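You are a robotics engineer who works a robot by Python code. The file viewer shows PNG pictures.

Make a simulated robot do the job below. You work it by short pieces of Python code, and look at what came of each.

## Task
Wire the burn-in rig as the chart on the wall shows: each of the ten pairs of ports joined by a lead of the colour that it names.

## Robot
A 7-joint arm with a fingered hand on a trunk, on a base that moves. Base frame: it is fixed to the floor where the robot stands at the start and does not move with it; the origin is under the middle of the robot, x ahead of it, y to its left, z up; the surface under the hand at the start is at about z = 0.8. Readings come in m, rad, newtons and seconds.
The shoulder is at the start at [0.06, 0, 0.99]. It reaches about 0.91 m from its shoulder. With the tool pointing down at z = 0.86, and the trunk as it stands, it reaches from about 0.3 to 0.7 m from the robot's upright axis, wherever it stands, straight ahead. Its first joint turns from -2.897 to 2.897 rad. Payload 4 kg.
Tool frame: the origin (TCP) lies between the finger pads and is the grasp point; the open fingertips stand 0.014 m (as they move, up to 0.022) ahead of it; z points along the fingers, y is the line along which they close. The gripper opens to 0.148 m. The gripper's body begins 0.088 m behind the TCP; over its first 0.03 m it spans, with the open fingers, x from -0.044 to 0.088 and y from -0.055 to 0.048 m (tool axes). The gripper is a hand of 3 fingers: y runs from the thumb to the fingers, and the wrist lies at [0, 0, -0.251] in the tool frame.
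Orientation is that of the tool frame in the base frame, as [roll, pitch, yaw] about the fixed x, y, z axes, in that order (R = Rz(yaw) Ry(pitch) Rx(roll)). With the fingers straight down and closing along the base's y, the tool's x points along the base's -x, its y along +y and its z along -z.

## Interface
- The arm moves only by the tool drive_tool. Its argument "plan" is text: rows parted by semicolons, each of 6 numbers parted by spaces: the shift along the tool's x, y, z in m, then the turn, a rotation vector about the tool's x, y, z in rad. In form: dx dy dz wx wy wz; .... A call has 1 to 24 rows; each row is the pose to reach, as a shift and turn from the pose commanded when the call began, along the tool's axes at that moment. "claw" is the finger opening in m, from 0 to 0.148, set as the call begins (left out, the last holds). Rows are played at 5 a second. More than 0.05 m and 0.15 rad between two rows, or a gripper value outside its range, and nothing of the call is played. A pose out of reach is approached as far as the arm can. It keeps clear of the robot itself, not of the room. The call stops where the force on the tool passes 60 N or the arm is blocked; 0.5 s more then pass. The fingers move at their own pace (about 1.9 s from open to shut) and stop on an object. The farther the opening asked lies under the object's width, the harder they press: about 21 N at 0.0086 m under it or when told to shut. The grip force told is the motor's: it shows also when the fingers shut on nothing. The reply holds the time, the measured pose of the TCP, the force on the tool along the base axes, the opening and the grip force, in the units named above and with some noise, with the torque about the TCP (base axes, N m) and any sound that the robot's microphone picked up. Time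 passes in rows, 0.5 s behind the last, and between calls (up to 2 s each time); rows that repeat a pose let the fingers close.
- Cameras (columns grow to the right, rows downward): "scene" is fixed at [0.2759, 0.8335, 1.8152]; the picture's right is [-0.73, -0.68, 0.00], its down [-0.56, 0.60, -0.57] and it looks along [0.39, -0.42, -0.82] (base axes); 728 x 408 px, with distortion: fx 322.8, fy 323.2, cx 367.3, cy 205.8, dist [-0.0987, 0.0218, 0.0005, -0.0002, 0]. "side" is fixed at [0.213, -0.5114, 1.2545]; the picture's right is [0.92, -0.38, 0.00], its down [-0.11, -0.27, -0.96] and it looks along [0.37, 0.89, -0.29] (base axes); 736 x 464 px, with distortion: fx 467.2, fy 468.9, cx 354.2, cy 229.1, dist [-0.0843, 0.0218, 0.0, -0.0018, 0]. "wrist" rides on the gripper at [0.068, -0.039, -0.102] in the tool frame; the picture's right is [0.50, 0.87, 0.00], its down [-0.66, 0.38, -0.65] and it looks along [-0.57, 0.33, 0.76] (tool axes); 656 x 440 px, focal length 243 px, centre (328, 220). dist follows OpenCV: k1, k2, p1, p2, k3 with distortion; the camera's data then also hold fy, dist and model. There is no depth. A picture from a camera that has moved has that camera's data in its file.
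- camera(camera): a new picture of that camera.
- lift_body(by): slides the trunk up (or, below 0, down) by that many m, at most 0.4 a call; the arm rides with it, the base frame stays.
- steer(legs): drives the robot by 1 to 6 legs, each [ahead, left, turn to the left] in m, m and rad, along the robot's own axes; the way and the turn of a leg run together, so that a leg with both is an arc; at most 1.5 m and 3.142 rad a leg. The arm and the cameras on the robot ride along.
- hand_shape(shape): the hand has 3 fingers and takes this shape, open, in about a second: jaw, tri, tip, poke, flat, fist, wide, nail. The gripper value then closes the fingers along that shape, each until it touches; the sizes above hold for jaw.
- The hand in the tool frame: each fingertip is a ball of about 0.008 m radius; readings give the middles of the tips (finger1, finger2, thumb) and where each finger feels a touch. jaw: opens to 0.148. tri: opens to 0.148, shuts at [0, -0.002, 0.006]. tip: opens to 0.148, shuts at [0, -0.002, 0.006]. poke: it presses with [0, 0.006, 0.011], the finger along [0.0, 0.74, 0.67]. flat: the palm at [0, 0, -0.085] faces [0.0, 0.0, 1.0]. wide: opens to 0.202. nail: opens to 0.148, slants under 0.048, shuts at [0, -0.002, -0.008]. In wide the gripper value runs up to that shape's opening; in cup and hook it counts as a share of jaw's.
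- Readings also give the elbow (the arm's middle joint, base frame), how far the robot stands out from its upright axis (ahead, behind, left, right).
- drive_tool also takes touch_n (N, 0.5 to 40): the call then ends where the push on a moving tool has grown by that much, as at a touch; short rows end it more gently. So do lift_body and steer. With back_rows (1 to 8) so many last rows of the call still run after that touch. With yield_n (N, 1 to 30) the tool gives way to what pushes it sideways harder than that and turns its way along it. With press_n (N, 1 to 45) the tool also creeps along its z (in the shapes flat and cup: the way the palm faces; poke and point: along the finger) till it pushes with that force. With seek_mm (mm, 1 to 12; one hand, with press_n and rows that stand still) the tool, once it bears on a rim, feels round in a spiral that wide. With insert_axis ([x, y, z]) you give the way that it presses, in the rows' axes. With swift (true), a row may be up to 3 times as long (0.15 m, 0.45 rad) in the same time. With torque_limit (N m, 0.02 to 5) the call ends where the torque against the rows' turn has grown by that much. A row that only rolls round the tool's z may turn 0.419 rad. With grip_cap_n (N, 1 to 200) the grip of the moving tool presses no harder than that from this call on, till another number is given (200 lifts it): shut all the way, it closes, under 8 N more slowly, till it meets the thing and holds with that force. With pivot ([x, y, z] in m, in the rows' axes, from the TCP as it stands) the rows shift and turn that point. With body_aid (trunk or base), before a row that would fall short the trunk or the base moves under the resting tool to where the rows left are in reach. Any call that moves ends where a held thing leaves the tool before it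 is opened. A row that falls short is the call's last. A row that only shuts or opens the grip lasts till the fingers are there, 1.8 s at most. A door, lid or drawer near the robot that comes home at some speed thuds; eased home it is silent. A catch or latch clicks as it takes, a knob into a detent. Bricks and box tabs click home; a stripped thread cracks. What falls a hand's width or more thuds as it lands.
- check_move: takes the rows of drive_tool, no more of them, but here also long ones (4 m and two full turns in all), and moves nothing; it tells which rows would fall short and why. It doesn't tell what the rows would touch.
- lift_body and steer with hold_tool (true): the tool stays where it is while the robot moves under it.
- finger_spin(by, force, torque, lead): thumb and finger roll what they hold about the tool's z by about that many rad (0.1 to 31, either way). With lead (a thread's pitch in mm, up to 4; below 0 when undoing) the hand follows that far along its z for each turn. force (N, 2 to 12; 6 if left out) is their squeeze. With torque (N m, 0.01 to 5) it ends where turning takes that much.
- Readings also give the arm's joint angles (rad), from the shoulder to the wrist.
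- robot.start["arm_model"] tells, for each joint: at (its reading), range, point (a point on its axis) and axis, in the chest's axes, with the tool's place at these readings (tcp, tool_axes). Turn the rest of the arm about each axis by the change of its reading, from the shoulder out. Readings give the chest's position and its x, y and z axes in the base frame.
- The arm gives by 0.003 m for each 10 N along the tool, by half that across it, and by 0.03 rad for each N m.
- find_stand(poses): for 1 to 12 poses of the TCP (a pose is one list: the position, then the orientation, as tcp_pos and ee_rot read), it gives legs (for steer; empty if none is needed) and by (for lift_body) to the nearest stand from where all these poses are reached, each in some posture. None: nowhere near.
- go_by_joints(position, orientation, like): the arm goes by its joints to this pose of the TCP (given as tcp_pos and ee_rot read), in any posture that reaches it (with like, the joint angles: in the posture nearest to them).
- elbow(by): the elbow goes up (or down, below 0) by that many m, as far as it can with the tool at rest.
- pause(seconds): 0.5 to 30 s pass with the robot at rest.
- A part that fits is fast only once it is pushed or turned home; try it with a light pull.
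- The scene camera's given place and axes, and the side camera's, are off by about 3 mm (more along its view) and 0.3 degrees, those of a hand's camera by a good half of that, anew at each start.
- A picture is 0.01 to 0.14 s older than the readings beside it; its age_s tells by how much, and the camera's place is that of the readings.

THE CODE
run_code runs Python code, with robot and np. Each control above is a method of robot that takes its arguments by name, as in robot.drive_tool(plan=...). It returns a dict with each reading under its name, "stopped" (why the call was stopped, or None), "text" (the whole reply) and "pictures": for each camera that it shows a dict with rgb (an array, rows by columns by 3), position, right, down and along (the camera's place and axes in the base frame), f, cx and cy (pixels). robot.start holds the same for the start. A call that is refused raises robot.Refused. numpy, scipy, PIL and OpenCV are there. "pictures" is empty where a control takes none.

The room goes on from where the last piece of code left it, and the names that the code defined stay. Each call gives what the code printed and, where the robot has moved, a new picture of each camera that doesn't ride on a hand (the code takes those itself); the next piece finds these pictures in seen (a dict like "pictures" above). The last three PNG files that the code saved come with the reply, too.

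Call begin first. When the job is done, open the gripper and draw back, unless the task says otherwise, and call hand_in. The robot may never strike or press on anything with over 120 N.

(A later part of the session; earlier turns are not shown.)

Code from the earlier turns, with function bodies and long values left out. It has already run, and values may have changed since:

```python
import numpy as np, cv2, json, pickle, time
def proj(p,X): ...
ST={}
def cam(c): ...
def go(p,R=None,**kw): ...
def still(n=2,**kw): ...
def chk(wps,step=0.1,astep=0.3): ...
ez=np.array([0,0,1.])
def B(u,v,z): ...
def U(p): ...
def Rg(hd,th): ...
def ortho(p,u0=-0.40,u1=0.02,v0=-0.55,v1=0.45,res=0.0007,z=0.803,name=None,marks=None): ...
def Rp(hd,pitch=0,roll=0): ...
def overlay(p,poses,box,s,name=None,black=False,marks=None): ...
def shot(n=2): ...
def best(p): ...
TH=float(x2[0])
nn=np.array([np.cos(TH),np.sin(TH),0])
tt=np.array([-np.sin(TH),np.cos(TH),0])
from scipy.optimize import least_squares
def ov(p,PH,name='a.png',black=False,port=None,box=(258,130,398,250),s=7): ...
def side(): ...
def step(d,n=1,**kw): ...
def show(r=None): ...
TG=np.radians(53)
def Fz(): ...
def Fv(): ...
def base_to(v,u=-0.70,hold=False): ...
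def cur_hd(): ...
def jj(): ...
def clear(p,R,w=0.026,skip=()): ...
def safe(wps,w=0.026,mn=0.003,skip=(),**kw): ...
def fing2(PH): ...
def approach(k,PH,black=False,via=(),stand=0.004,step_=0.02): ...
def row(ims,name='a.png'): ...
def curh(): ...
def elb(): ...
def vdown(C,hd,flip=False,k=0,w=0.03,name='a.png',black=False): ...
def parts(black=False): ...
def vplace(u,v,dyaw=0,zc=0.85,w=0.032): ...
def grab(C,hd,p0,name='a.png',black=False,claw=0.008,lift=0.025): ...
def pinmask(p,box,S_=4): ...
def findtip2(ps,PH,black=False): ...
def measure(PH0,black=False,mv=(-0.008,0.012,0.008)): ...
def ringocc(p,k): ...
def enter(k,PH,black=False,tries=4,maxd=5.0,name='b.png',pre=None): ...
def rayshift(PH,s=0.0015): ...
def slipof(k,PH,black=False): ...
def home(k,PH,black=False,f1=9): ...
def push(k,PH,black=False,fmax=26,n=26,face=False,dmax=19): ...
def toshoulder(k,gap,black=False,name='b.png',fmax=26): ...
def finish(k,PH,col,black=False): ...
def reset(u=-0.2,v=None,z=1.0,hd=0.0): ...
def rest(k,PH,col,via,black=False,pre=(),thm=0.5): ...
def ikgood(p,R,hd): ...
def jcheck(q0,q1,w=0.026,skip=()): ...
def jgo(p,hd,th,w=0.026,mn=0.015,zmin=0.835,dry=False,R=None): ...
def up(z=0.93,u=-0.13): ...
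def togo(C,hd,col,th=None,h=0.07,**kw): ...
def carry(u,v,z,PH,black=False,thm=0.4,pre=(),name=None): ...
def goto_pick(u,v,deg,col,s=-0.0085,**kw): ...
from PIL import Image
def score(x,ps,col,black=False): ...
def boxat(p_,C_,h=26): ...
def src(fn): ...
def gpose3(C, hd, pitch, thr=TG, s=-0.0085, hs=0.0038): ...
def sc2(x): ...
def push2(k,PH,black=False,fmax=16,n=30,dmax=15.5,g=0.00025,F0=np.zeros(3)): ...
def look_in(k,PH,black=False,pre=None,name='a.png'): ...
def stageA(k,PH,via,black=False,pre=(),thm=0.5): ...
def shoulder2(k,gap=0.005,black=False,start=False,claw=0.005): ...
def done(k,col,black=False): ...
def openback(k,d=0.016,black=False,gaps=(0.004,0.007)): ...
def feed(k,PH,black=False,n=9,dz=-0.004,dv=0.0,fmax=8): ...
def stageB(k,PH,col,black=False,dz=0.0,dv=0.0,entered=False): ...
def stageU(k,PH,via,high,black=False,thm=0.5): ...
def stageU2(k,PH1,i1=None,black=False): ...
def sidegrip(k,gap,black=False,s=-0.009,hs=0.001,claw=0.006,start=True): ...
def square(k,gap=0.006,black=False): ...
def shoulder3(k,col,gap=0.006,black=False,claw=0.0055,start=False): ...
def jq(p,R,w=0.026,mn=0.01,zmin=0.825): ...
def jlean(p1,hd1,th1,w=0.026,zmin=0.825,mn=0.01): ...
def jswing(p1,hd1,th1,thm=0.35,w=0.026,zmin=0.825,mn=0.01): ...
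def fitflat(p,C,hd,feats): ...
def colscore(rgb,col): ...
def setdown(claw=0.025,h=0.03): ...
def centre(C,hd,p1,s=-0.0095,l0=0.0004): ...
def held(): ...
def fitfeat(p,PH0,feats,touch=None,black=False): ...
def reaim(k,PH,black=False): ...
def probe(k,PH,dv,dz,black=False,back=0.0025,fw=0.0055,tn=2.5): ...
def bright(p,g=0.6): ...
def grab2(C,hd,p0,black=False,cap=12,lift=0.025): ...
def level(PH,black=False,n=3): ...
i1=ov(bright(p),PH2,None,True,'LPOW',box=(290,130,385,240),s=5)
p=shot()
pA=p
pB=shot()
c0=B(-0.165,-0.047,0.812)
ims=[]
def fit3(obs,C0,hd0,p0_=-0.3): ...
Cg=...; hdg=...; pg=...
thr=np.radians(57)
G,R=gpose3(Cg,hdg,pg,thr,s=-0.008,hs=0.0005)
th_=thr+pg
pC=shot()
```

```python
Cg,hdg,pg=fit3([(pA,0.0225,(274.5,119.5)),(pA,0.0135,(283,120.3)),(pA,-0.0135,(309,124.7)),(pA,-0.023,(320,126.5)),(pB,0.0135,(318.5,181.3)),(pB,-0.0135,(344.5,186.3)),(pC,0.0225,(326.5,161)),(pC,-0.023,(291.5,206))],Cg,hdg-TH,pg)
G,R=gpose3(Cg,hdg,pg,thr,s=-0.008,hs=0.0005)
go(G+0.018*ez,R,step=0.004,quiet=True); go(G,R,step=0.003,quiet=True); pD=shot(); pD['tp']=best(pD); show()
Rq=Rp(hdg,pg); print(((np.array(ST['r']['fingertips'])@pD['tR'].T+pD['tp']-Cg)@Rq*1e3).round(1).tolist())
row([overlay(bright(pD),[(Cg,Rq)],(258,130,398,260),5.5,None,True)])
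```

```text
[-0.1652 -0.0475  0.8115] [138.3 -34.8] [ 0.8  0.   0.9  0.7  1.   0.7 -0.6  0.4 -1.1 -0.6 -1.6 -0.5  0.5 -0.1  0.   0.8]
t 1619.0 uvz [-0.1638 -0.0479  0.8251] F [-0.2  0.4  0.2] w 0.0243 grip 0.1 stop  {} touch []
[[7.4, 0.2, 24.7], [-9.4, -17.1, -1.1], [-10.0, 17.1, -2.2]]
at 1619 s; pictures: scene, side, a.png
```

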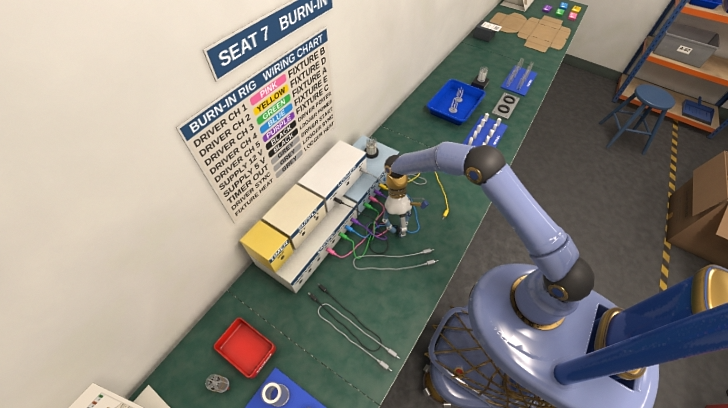

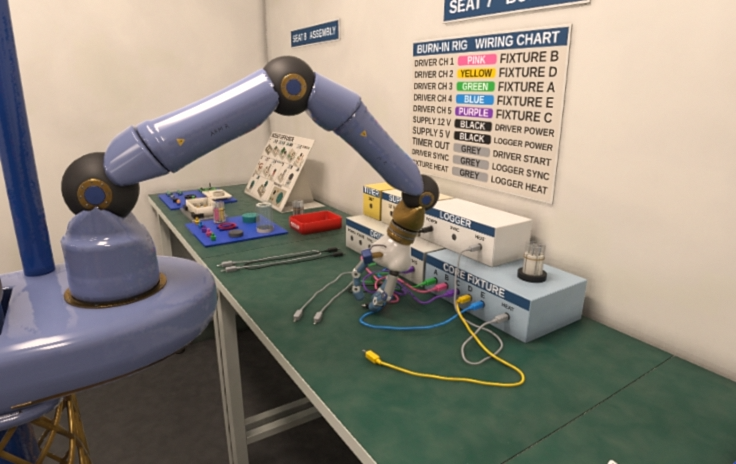

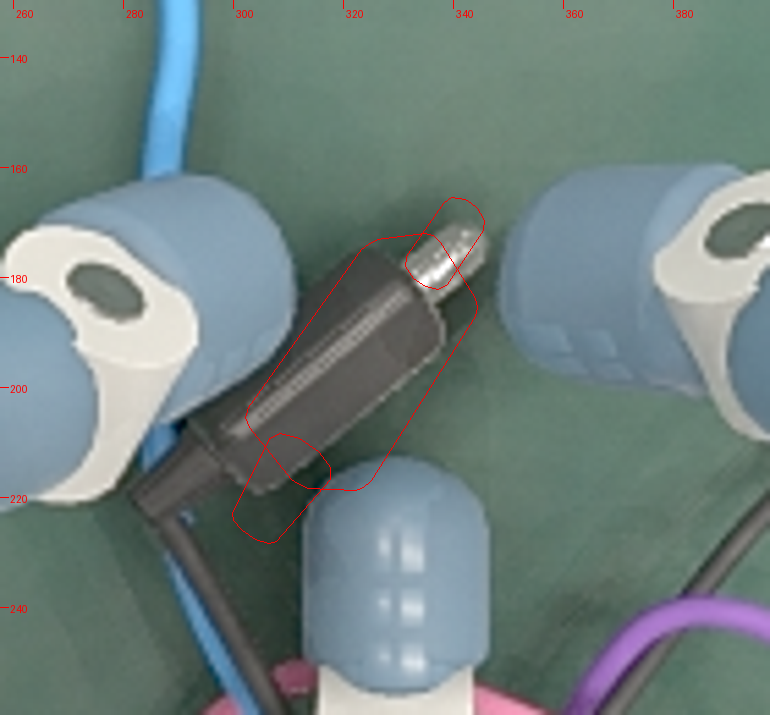

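```python
def fit1(p_,feats,C0,hd0,pt0,zt=0.8025,L=0.0225,sy=0.1):
    def res(x):
        C_=B(*x[:3]); a=Rp(TH+x[3],x[4])[:,0]
        r=list(np.concatenate([np.ravel(proj(p_,C_+s*a))-np.array(uv) for s,uv in feats])/0.8)
        return r+[((C_+L*a)[2]-zt)/0.0015,(x[3]-(hd0-TH))/sy]
    s=least_squares(res,np.r_[U(C0),hd0-TH,pt0],x_scale=[.001]*3+[.03]*2); x=s.x
    print(x[:3].round(4),np.degrees(x[3:]).round(1),s.fun.round(1)); return B(*x[:3]),TH+x[3],x[4]
C2,hd2,pg2=fit1(pD,[(0.0225,(343,173.5)),(0.0135,(333,183)),(-0.0135,(299,210.5)),(-0.023,(284,220.5))],Cg,hdg,pg)
Rq=Rp(hd2,pg2); print(((np.array(ST['r']['fingertips'])@pD['tR'].T+pD['tp']-C2)@Rq*1e3).round(1).tolist())
sd=side()
row([overlay(bright(pD),[(C2,Rq)],(258,130,398,260),5,None,True),overlay(bright(sd),[(C2,Rq)],boxat(sd,C2,25),13,None,True)])
```

```text
[-0.1624 -0.0509  0.8077] [133.5 -12.7] [ 0.6  0.4 -0.6 -0.5 -1.3 -0.2  1.3  0.2  0.2 -0.8]
[[19.6, 1.6, 24.6], [-4.2, -18.1, 7.4], [-8.0, 15.8, 6.0]]
at 1619 s; pictures: a.png
```

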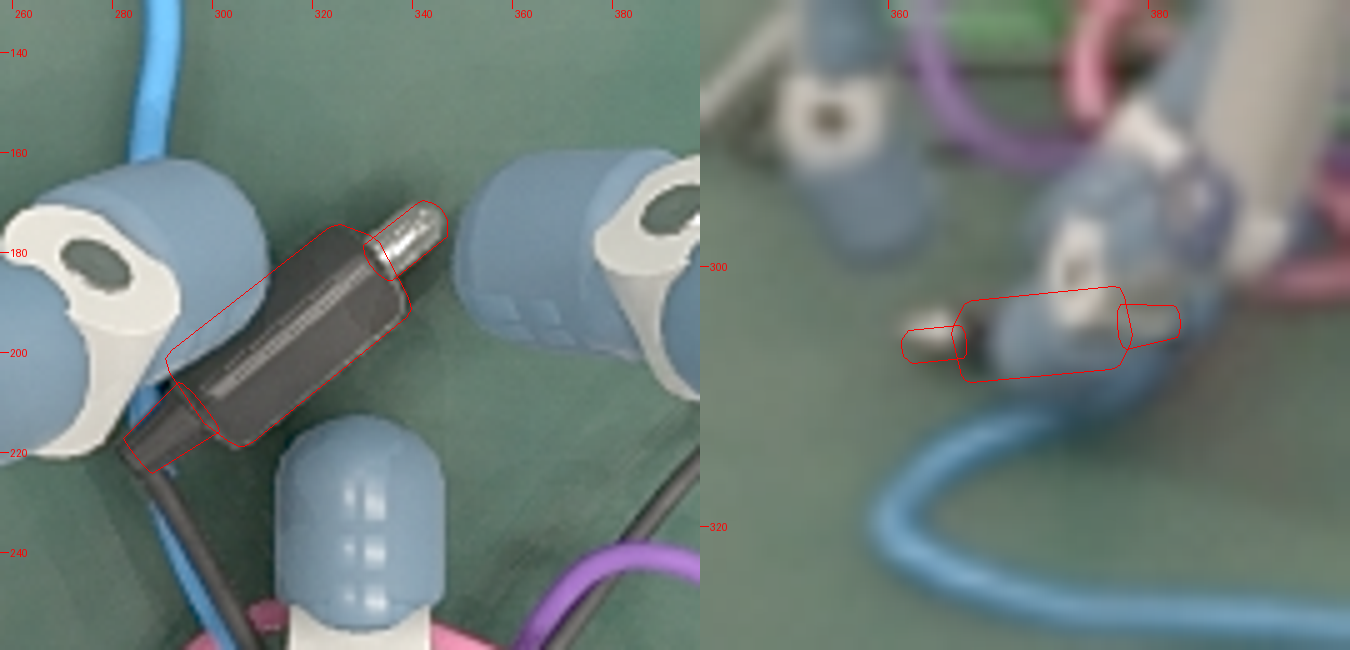

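```python
e=Rq@np.array([-0.002,0.001,-0.0055])
step(e*[1,1,0],1)
for i in range(5):
    step(ez*e[2]/4,1); print(Fv())
    if Fz()>2.5 or i==3: break
pD=shot(); pD['tp']=best(pD); print(((np.array(ST['r']['fingertips'])@pD['tR'].T+pD['tp']-C2)@Rq*1e3).round(1).tolist())
i0=overlay(bright(pD),[(C2,Rq)],(258,130,398,250),4.5,None,True)
PH=(pD['tR'].T@(C2-pD['tp']),pD['tR'].T@Rq)
still(2,claw=0.018,grip_cap_n=10); step(-0.001*ez,3,claw=0.0); still(4); fing2(PH); p=shot(0); ia=ov(bright(p),PH,None,True,s=4.5)
step(0.02*ez,5); still(2); fing2(PH); p=shot(0)
row([i0,ia],'b.png'); ov(bright(p),PH,'a.png',True,s=6)
```

```text
[0.1 0.9 0.8]
[-0.4 -0.2 -0.1]
[ 0.   1.3 -0.8]
[-0.8  0.5 -0.7]
[[17.5, 3.6, 21.4], [-6.2, -16.0, 4.2], [-10.0, 17.9, 2.8]]
w 0.0087 grip 9.3 F [ 0.5 -0.4  3. ] tips [[-0.1, 3.1, 14.7], [-0.4, -8.6, 9.6], [-5.6, 11.5, 6.1]] touch [None, [1.1, -3.7, 7.2], [-3.7, 6.6, 6.7]]
w 0.0062 grip 9.7 F [-0.2 -0.1  0. ] tips [[2.3, 2.0, 15.1], [-0.8, -8.1, 7.6], [-4.6, 10.3, 6.9]] touch [None, [1.0, -4.3, 1.9], [-3.3, 5.9, 5.6]]
at 1628 s; pictures: scene, side, b.png, a.png
```

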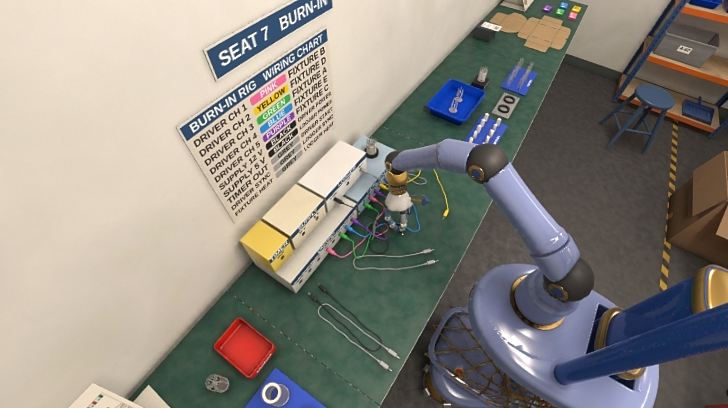

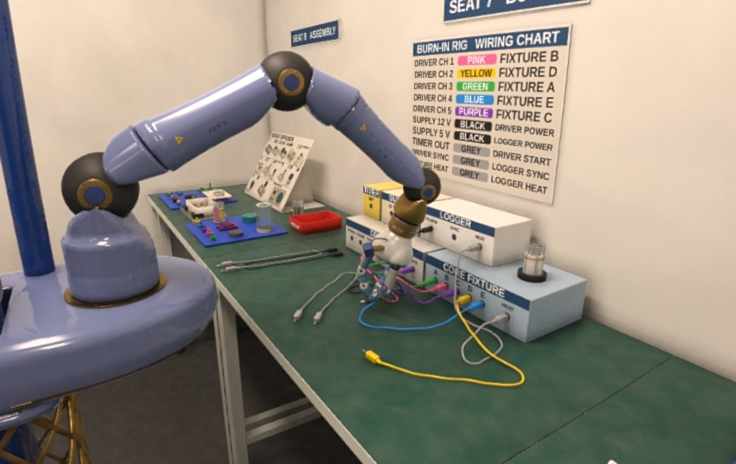

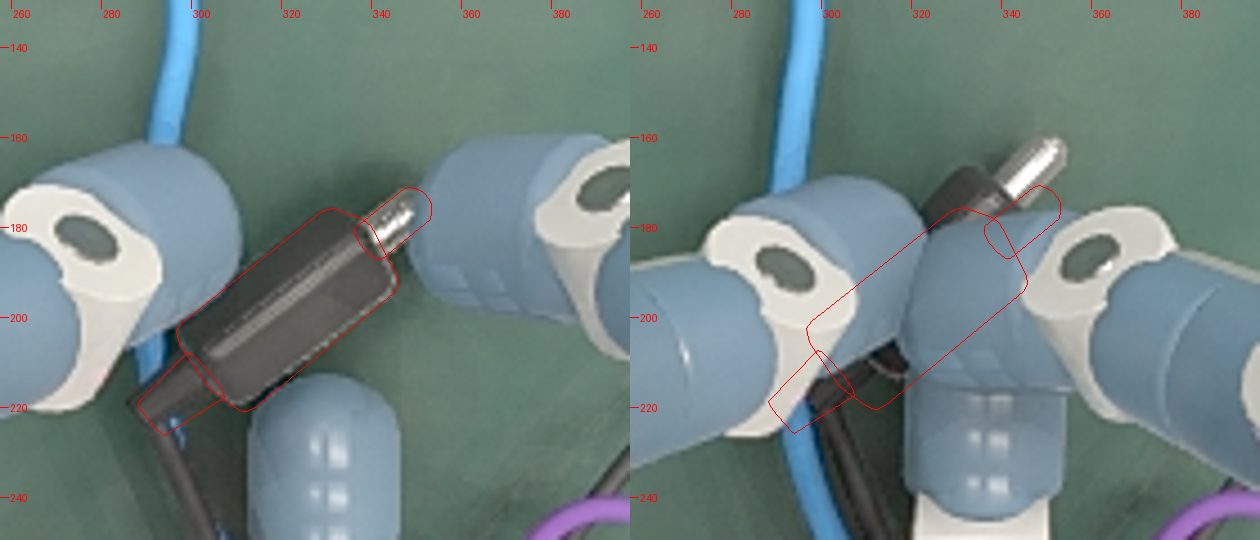

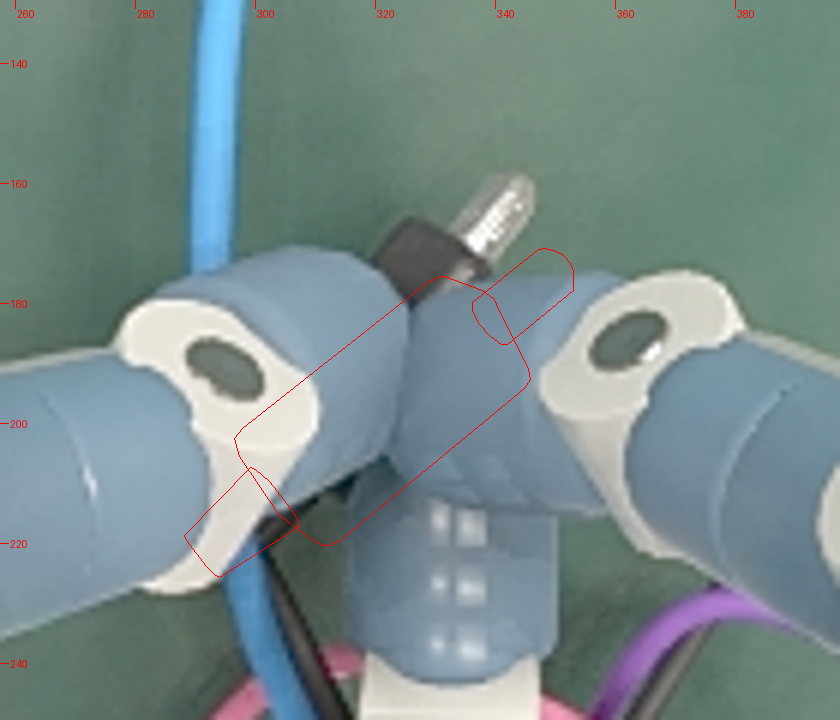

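```python
for i in range(6):
    step(-0.0195*nn-0.0105*tt,4); print(Fv(),held(),ST['r']['width'])
    if not held(): break
show(); p=shot(); fing2(PH); Image.fromarray(p['rgb']).resize((1312,880)).save('b.png')
ortho(cam('scene'),name='a.png',v0=-0.5,v1=0.42)
```

```text
[ 0.1 -0.3  0.4] True 0.0053
[-0.1  0.3  0.7] True 0.0053
[-0.1 -0.2 -0.1] True 0.0053
[ 0.9  0.6 -0.2] True 0.0053
[-0.3  0.  -0.2] True 0.0053
[-1.   0.4 -0.6] True 0.0053
t 1635.0 uvz [-0.2803 -0.1139  0.8409] F [-1.   0.4 -0.6] w 0.0053 grip 10.2 stop  {} touch [0, 1, 1]
w 0.0053 grip 9.2 F [-0.1 -0.2 -0.4] tips [[1.9, 1.9, 13.4], [-0.8, -8.1, 7.6], [-4.6, 10.3, 6.9]] touch [None, [1.3, -4.7, 2.4], [-2.5, 6.2, 5.9]]
at 1636 s; pictures: scene, side, b.png, a.png
```

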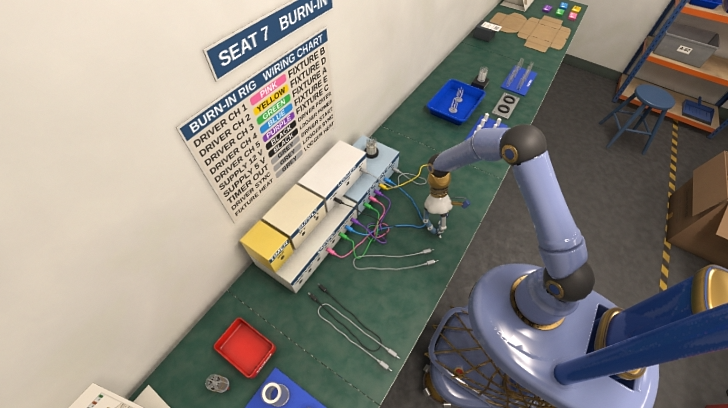

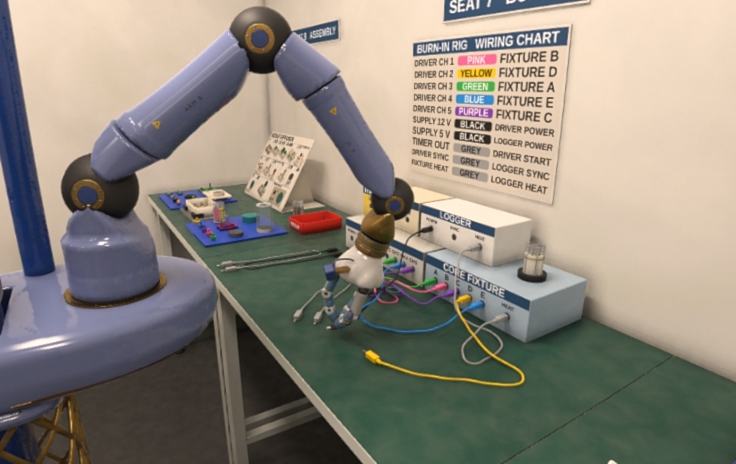

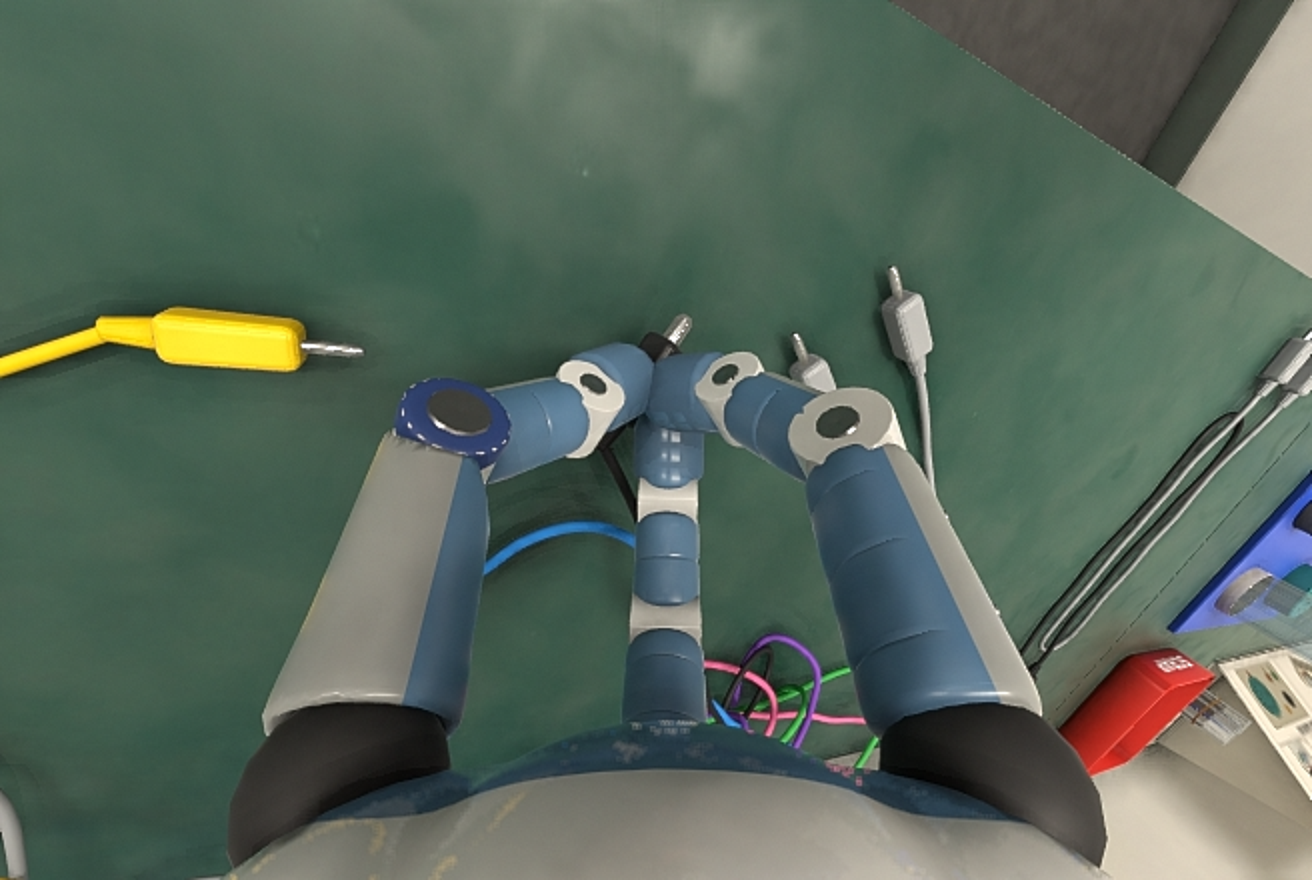

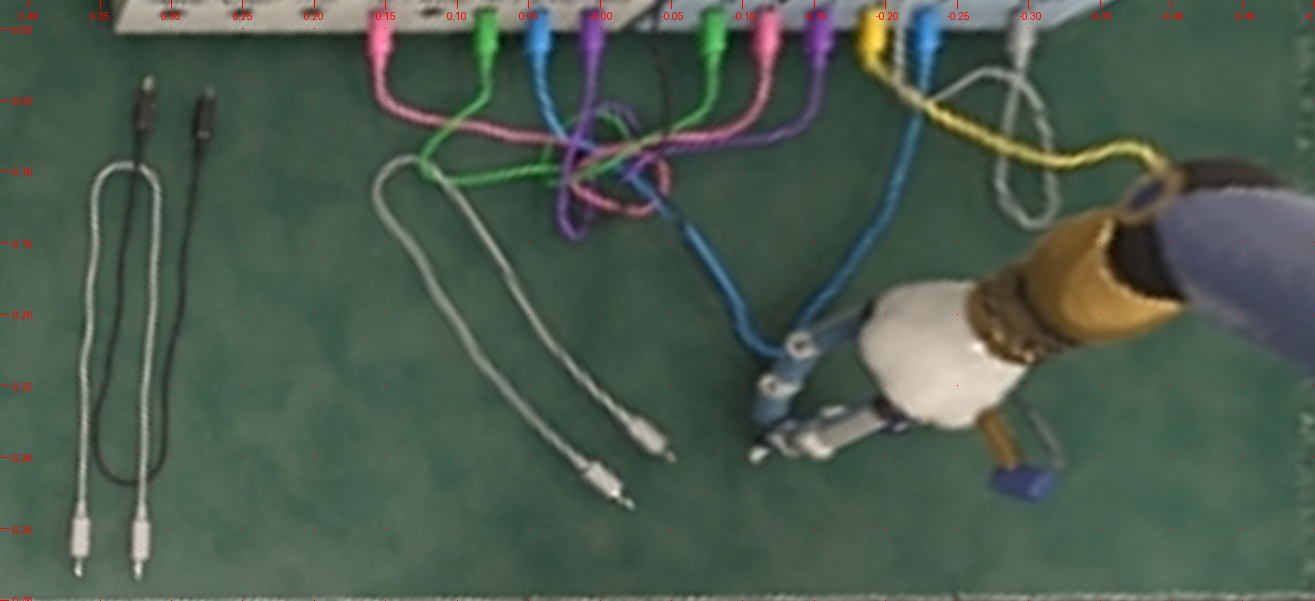

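```python
step(0.008*nn+0.002*tt,2)
step(-0.012*ez,3)
for i in range(12):
    step(-ez*0.0012,1)
    if Fz()>1.5: break
show(); still(3,claw=0.016); still(3,claw=0.028,grip_cap_n=200); step(0.03*ez,4); p=shot(); 
ortho(bright(p),-0.33,-0.2,-0.2,-0.04,0.0002,0.806,'c.png')
step(0.05*ez,3)
base_to(-0.1)
C,hd,p0=goto_pick(-0.271,-0.214,93,'yellow')
print(U(C),np.degrees(hd-TH))
```

```text
t 1638.5 uvz [-0.2714 -0.1131  0.8275] F [ 0.2 -1.7  4.6] w 0.0053 grip 10.2 stop  {} touch [1, 1, 1]
base (array([-0.7046, -0.0994]), 0.167) None
fit [-0.2698 -0.2169  0.806 ] 94.9 q 0.98
q [0.738, 1.08, 0.04, 1.421, 0.595, 1.4, -1.623] elbow [-0.41 -0.31  1.23]
centre by [0.2 0.1] q 0.78 dyaw 0.3 F [-0.2  0.  -0.1]
t 1656.5 uvz [-0.268  -0.2258  0.822 ] F [-0.9  0.5  3.1] w 0.0258 grip 0.0 stop  {} touch [0, 0, 1]
[[8.3, -3.5, 27.0], [-12.4, -20.0, 2.0], [-11.5, 15.2, 2.6]] [None, None, [-0.0056, -0.0221, 0.0155]]
[-0.2716 -0.2165  0.806 ] 96.29829254944062
at 1657 s; pictures: scene, side, c.png, b.png
```

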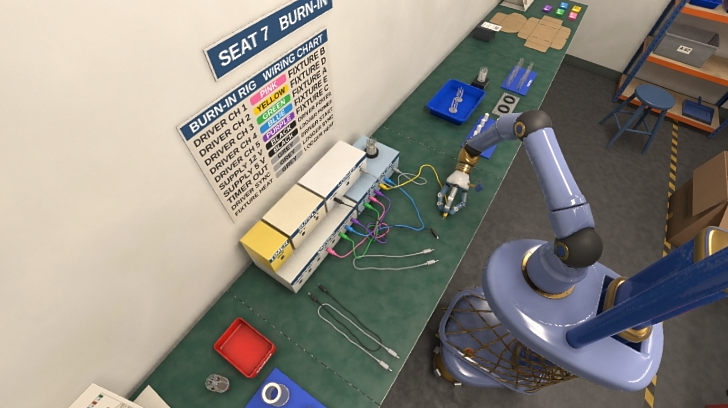

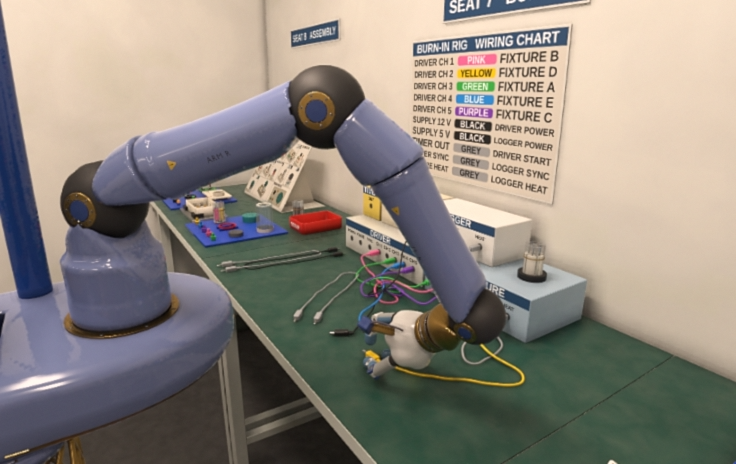

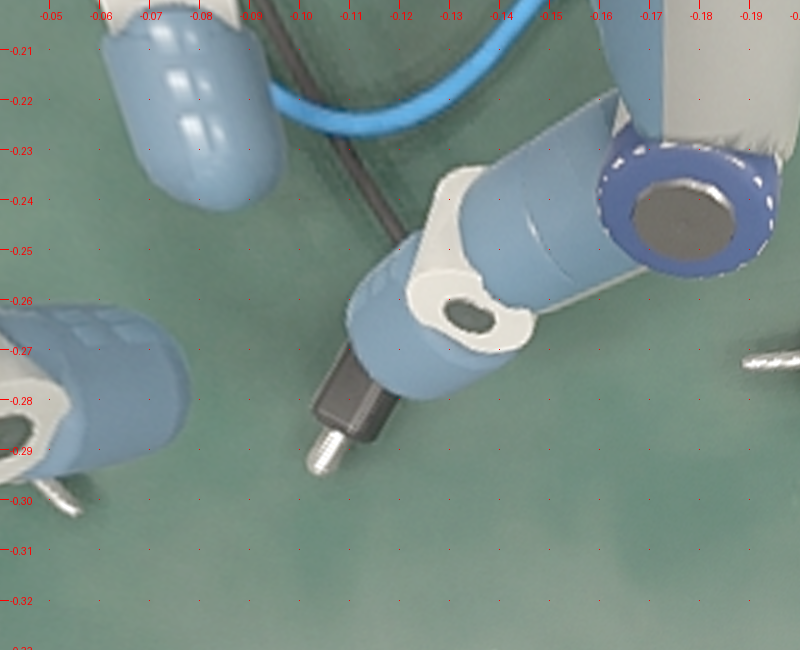

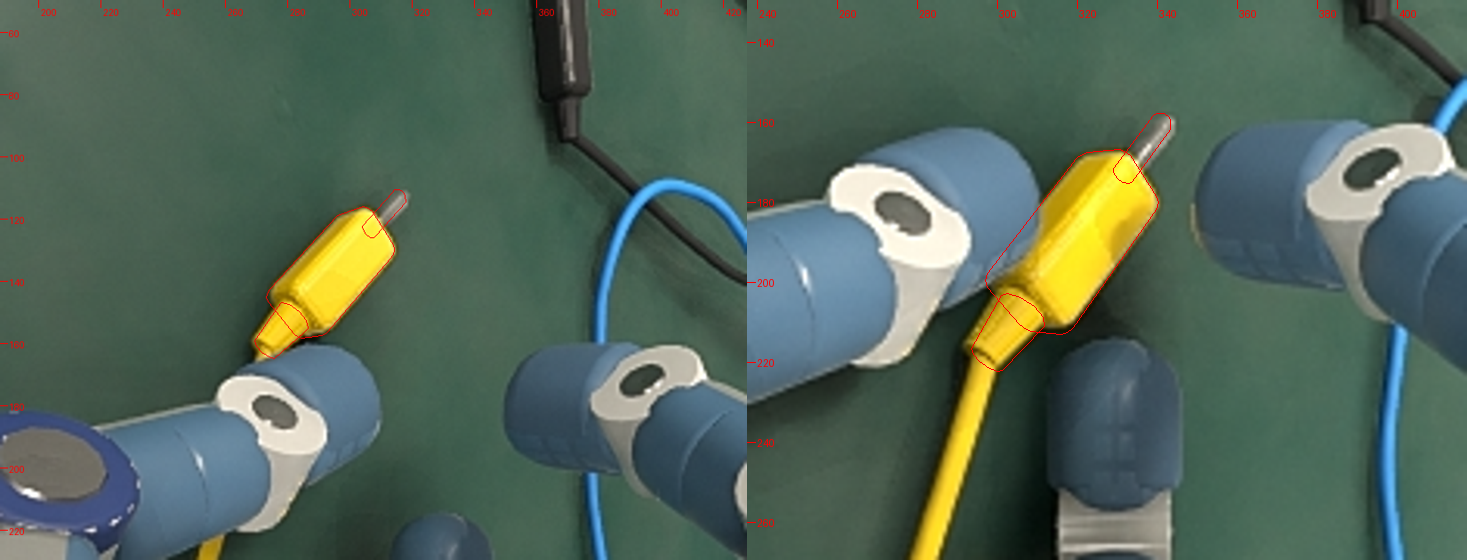

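```python
p2=centre(C,hd,p0,s=-0.0105,l0=0.0)
PH,p,ia,ib=grab2(C,hd,p2,False)
row([ia,ib],'b.png')
assert held()
step(0.06*ez,4)
jswing(B(-0.19,-0.12,0.92),TH,TG,0.5,w=0.014); fing2(PH)
assert held()
R=Rg(TH,TG)
for v_ in (-0.04,0.04,0.11):
    jq(B(-0.165,v_,0.91),R,w=0.014); print(Fv(),held())
jq(B(-0.14,0.14,0.885),R,w=0.014); fing2(PH); jj()
PH1,i1=measure(PH); i1.save('c.png')
ortho(cam('scene'),name='a.png',v0=-0.5,v1=0.42)
```

```text
shift 1.4 2.4
[[9.8, -0.3, 27.6], [-11.0, -16.9, 2.7], [-9.2, 18.7, 3.2]]
w 0.0148 grip 11.6 F [ 0.1 -0.3  4.9] tips [[-5.0, 1.4, 13.9], [-8.5, -10.1, 3.0], [-8.7, 12.8, 3.1]] touch [[-1.0, 0.3, 6.2], [-8.8, -5.6, 3.4], [-8.8, 6.8, 2.4]]
pinch at [-8.7  1.6  1.9]
w 0.0136 grip 11.9 F [ 0.3 -0.5  0.2] tips [[-6.9, -0.7, 12.3], [-9.2, -11.3, 2.2], [-9.1, 12.1, 2.4]] touch [[-4.8, 0.9, 5.7], [-8.5, -6.0, 1.8], [-8.9, 6.0, 2.3]]
Traceback (most recent call last):
  File "code192", line 6, in <module>
    jswing(B(-0.19,-0.12,0.92),TH,TG,0.5,w=0.014); fing2(PH)
    ~~~~~~^^^^^^^^^^^^^^^^^^^^^^^^^^^^^^^^^^^^^^^
  File "code155", line 15, in jswing
    return jswing0(p1,hd1,th1,thm,w,zmin,mn)
RuntimeError: jgo [ 0.09  0.48  0.    2.57 -0.09 -0.84  1.06] 0.007489370641841636 ((0.1518, 'C', 0), np.float64(0.875), np.float64(1.39), np.float64(0.088))
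at 1676 s; pictures: scene, side, b.png
```

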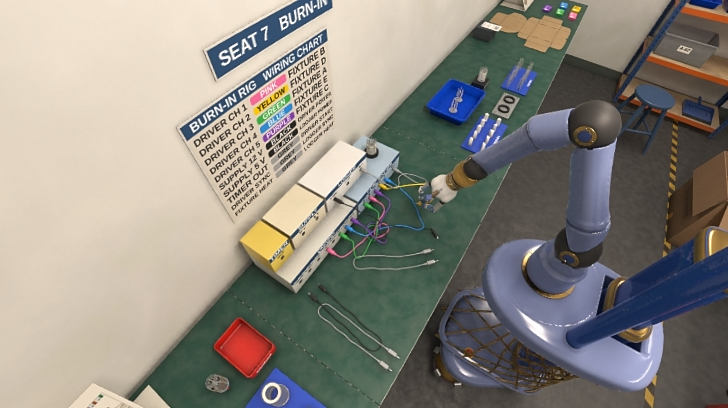

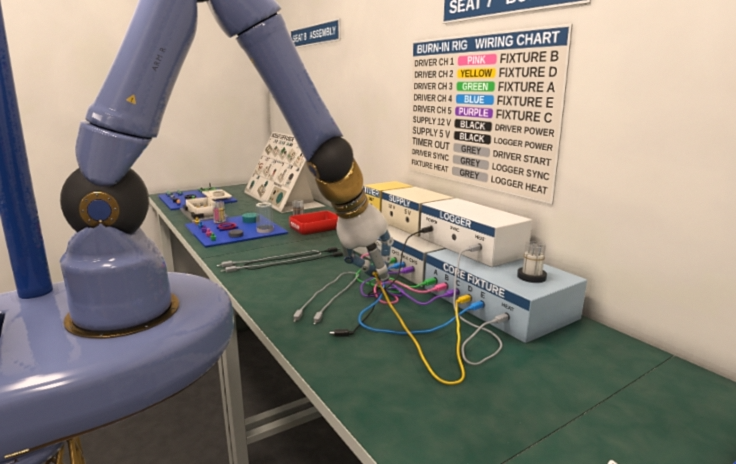

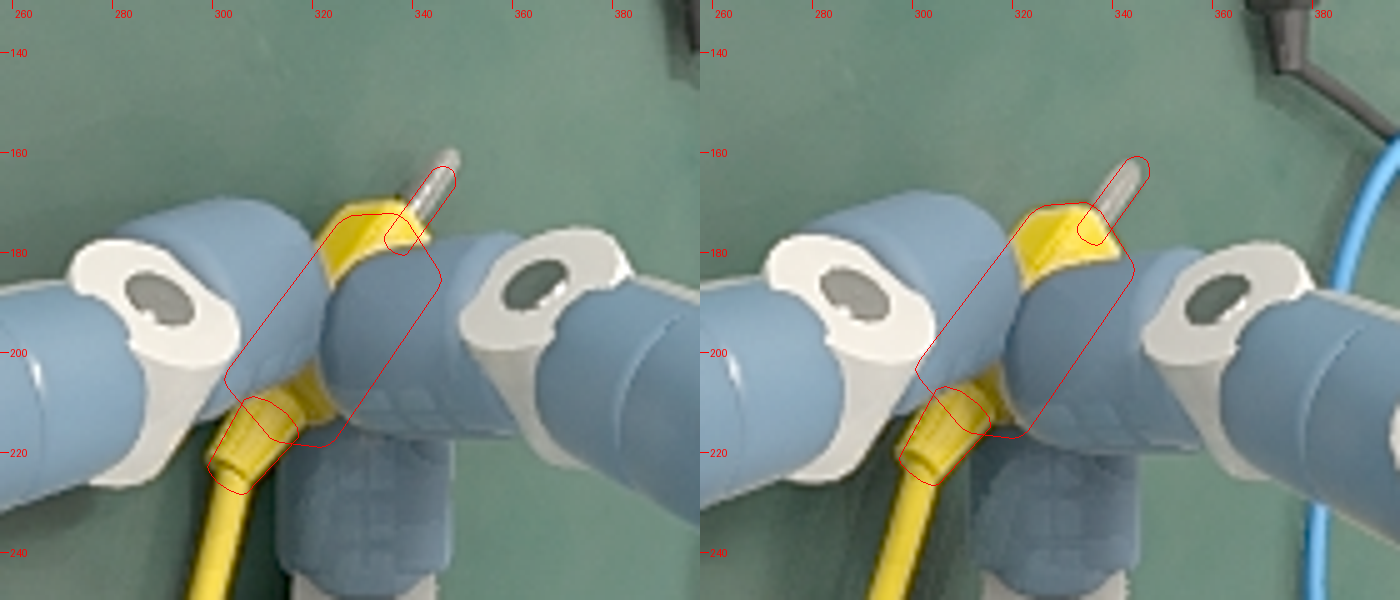

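```python
show(); base_to(0.03); show(); print(held())
jswing(B(-0.17,0.07,0.92),TH,0.55,w=0.014); print(Fv(),held())
jswing(B(-0.135,0.14,0.885),TH,TG,w=0.014); fing2(PH); jj()
PH1,i1=measure(PH); i1.save('c.png')
ortho(cam('scene'),name='a.png',v0=-0.5,v1=0.42)
```

```text
t 1675.6 uvz [-0.2016 -0.1358  0.9279] F [ 0.1 -0.1  0. ] w 0.0136 grip 11.5 stop  {} touch [1, 1, 1]
base (array([-0.6959,  0.0341]), 0.171) None
t 1677.3 uvz [-0.1971 -0.0049  0.9282] F [-0.3  0.2 -0.3] w 0.0137 grip 11.7 stop  {} touch [1, 1, 1]
True
Traceback (most recent call last):
  File "code193", line 2, in <module>
    jswing(B(-0.17,0.07,0.92),TH,0.55,w=0.014); print(Fv(),held())
    ~~~~~~^^^^^^^^^^^^^^^^^^^^^^^^^^^^^^^^^^^^
  File "code155", line 15, in jswing
    return jswing0(p1,hd1,th1,thm,w,zmin,mn)
Refused: it found no way there; nothing moved
at 1677 s; pictures: scene, side
```

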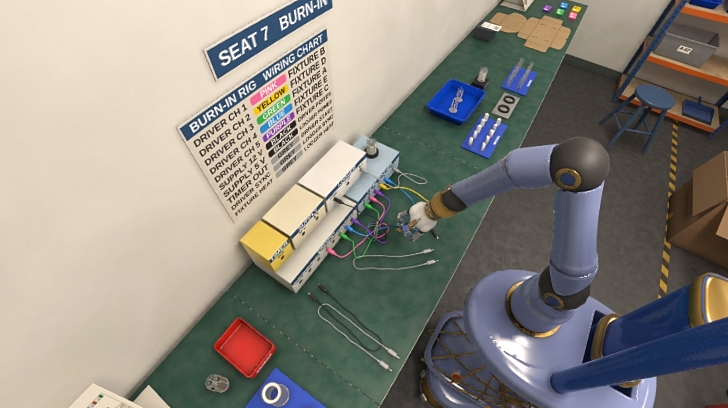

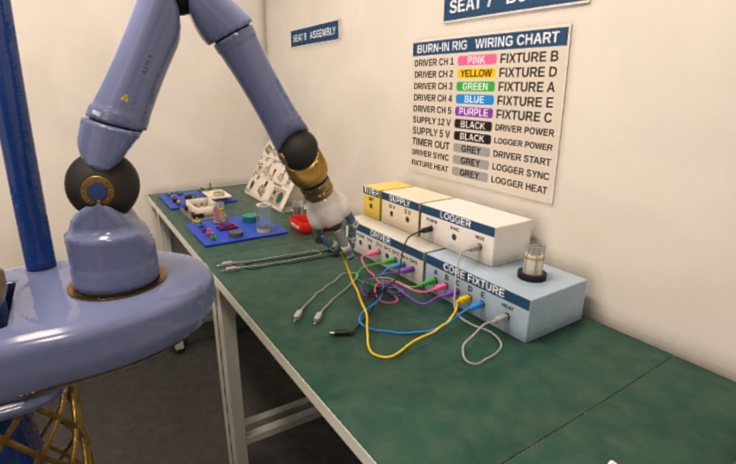

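```python
jswing(B(-0.135,0.125,0.89),TH,TG,w=0.014); fing2(PH); jj()
PH1,i1=measure(PH); i1.save('c.png')
ortho(cam('scene'),name='a.png',v0=-0.5,v1=0.42)
```

```text
Traceback (most recent call last):
  File "code194", line 1, in <module>
    jswing(B(-0.135,0.125,0.89),TH,TG,w=0.014); fing2(PH); jj()
    ~~~~~~^^^^^^^^^^^^^^^^^^^^^^^^^^^^^^^^^^^^
  File "code155", line 15, in jswing
    return jswing0(p1,hd1,th1,thm,w,zmin,mn)
Refused: it found no way there; nothing moved
at 1677 s; pictures: scene, side
```

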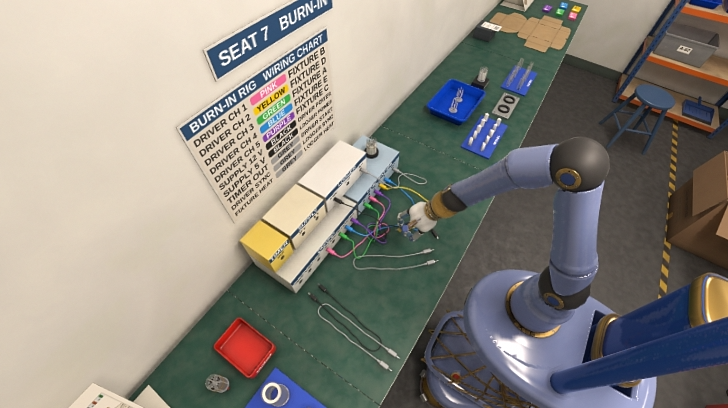

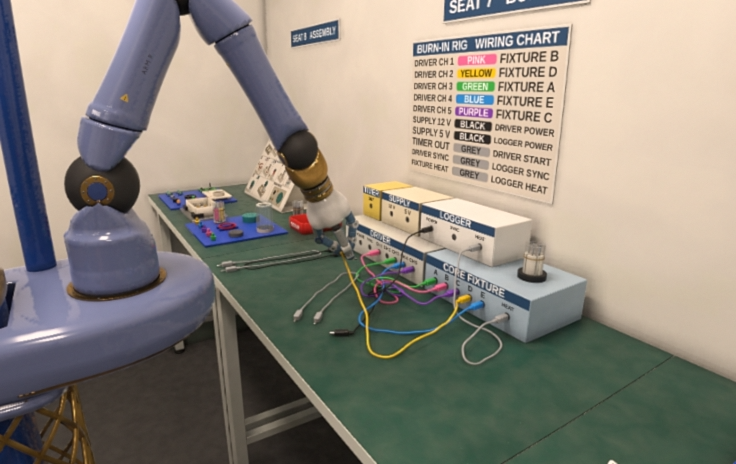

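```python
jj(); print(np.degrees(curh()-TH),np.degrees(cur_hd()[1]))
wps=[(B(-0.165,0.06,0.92),Rg(TH,0.7)),(B(-0.135,0.125,0.89),Rg(TH,TG))]
print(chk(wps))
```

```text
q [0.232, 0.319, 0.044, 2.325, 1.401, 0.173, -0.703] elbow [-0.5   0.    1.42]
11.64907368985978 28.763207591254698
every row is in reach
fingertips at the last pose, as now bent (base frame): [[0.598, 0.492, 0.891], [0.599, 0.482, 0.882], [0.595, 0.503, 0.882]]
at 1677 s; pictures: scene, side
```

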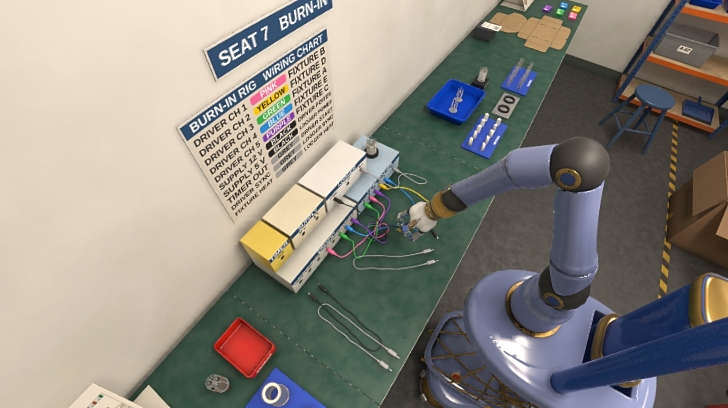

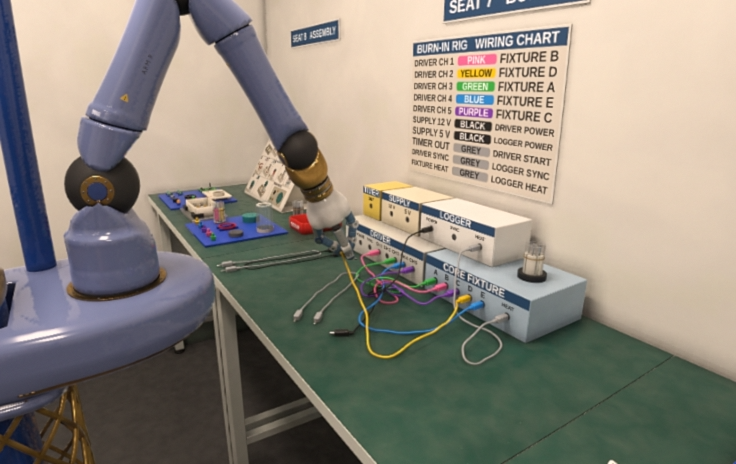

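```python
try:
    jgo(B(-0.185,0.03,0.93),TH,0.28,w=0.014); jj()
    jgo(B(-0.135,0.125,0.89),TH,TG,w=0.014)
except robot.Refused as e:
    print('refused',e); jj()
    safe(wps,w=0.014,step=0.015,astep=0.05)
fing2(PH); jj()
PH1,i1=measure(PH); i1.save('c.png')
ortho(cam('scene'),name='a.png',v0=-0.5,v1=0.42)
```

```text
q [-0.01, 0.375, -0.026, 2.121, 0.04, 0.365, 1.004] elbow [-0.47  0.03  1.41]
w 0.0133 grip 12.0 F [-0.9  0.1 -0.7] tips [[-7.0, -0.1, 13.3], [-9.2, -11.3, 2.2], [-8.4, 9.6, 2.8]] touch [[-7.5, -0.5, 5.2], [-9.2, -5.9, 2.7], [-8.3, 5.9, 2.6]]
q [-0.314, 0.641, -0.021, 2.351, 0.337, -0.778, 1.0] elbow [-0.42  0.1   1.35]
tip [342.5391 161.6195]
pinch at [-8.8  0.   2.8]
inhand mm [ 0.4  0.2 -0.3] yaw,pitch deg [ 1.3 -2.5] res [0.2 0.2 0.  0. ]
at 1684 s; pictures: scene, side, c.png, a.png
```

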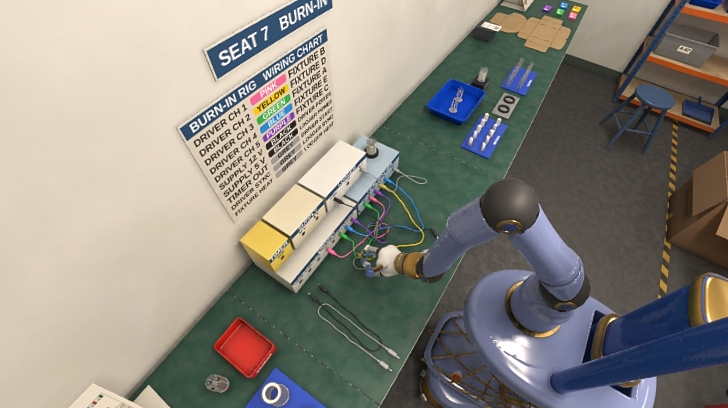

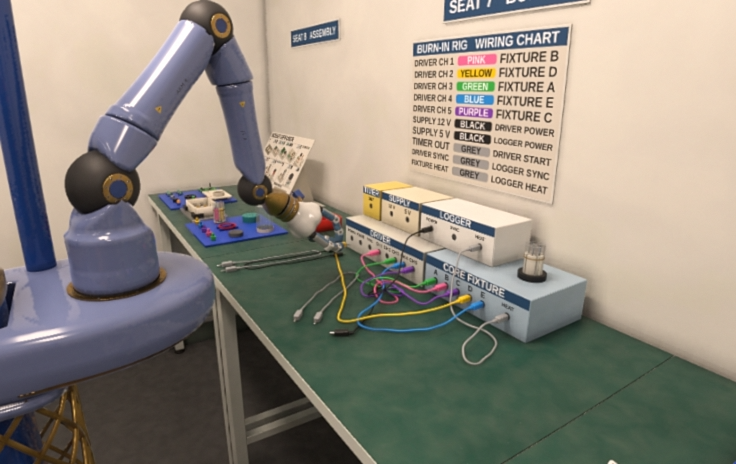

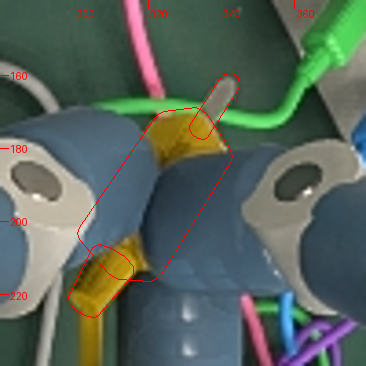

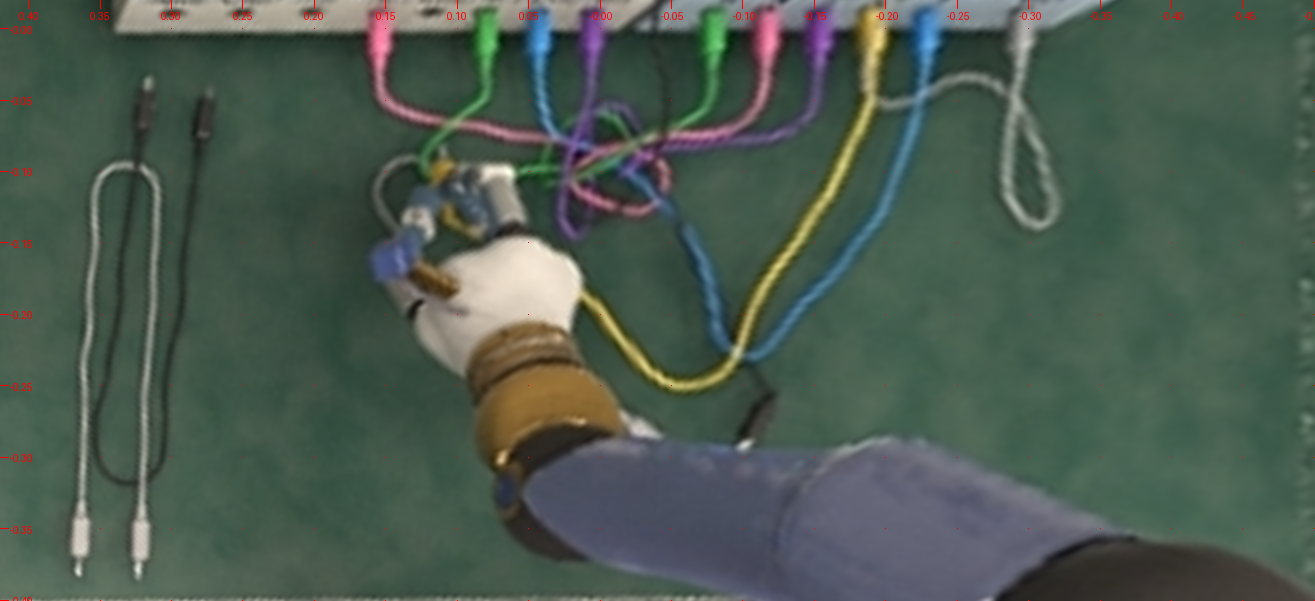

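```python
PH1=rayshift(PH1,0.001)
approach('CH2',PH1); p=look_in('CH2',PH1)
```

```text
port seen off [-0.   0.8 -0.3] tip err [0.3 1.9 0.3]
port seen off [0.  0.6 0.4] tip err [-0.6  1.   0.5]
t 1688.4 uvz [-0.0415  0.1231  0.8482] F [-0.4  0.  -0.3] w 0.0117 grip 8.2 stop  {} touch [1, 1, 1]
w 0.0117 grip 9.2 F [-0.   0.1  0.6] tips [[-7.5, -1.1, 13.5], [-8.6, -11.9, 5.7], [-8.9, 11.1, 2.9]] touch [[-5.4, -3.3, 6.0], [-8.3, -6.2, 4.5], [-8.6, 5.5, 4.4]]
at 1689 s; pictures: scene, side, a.png
```

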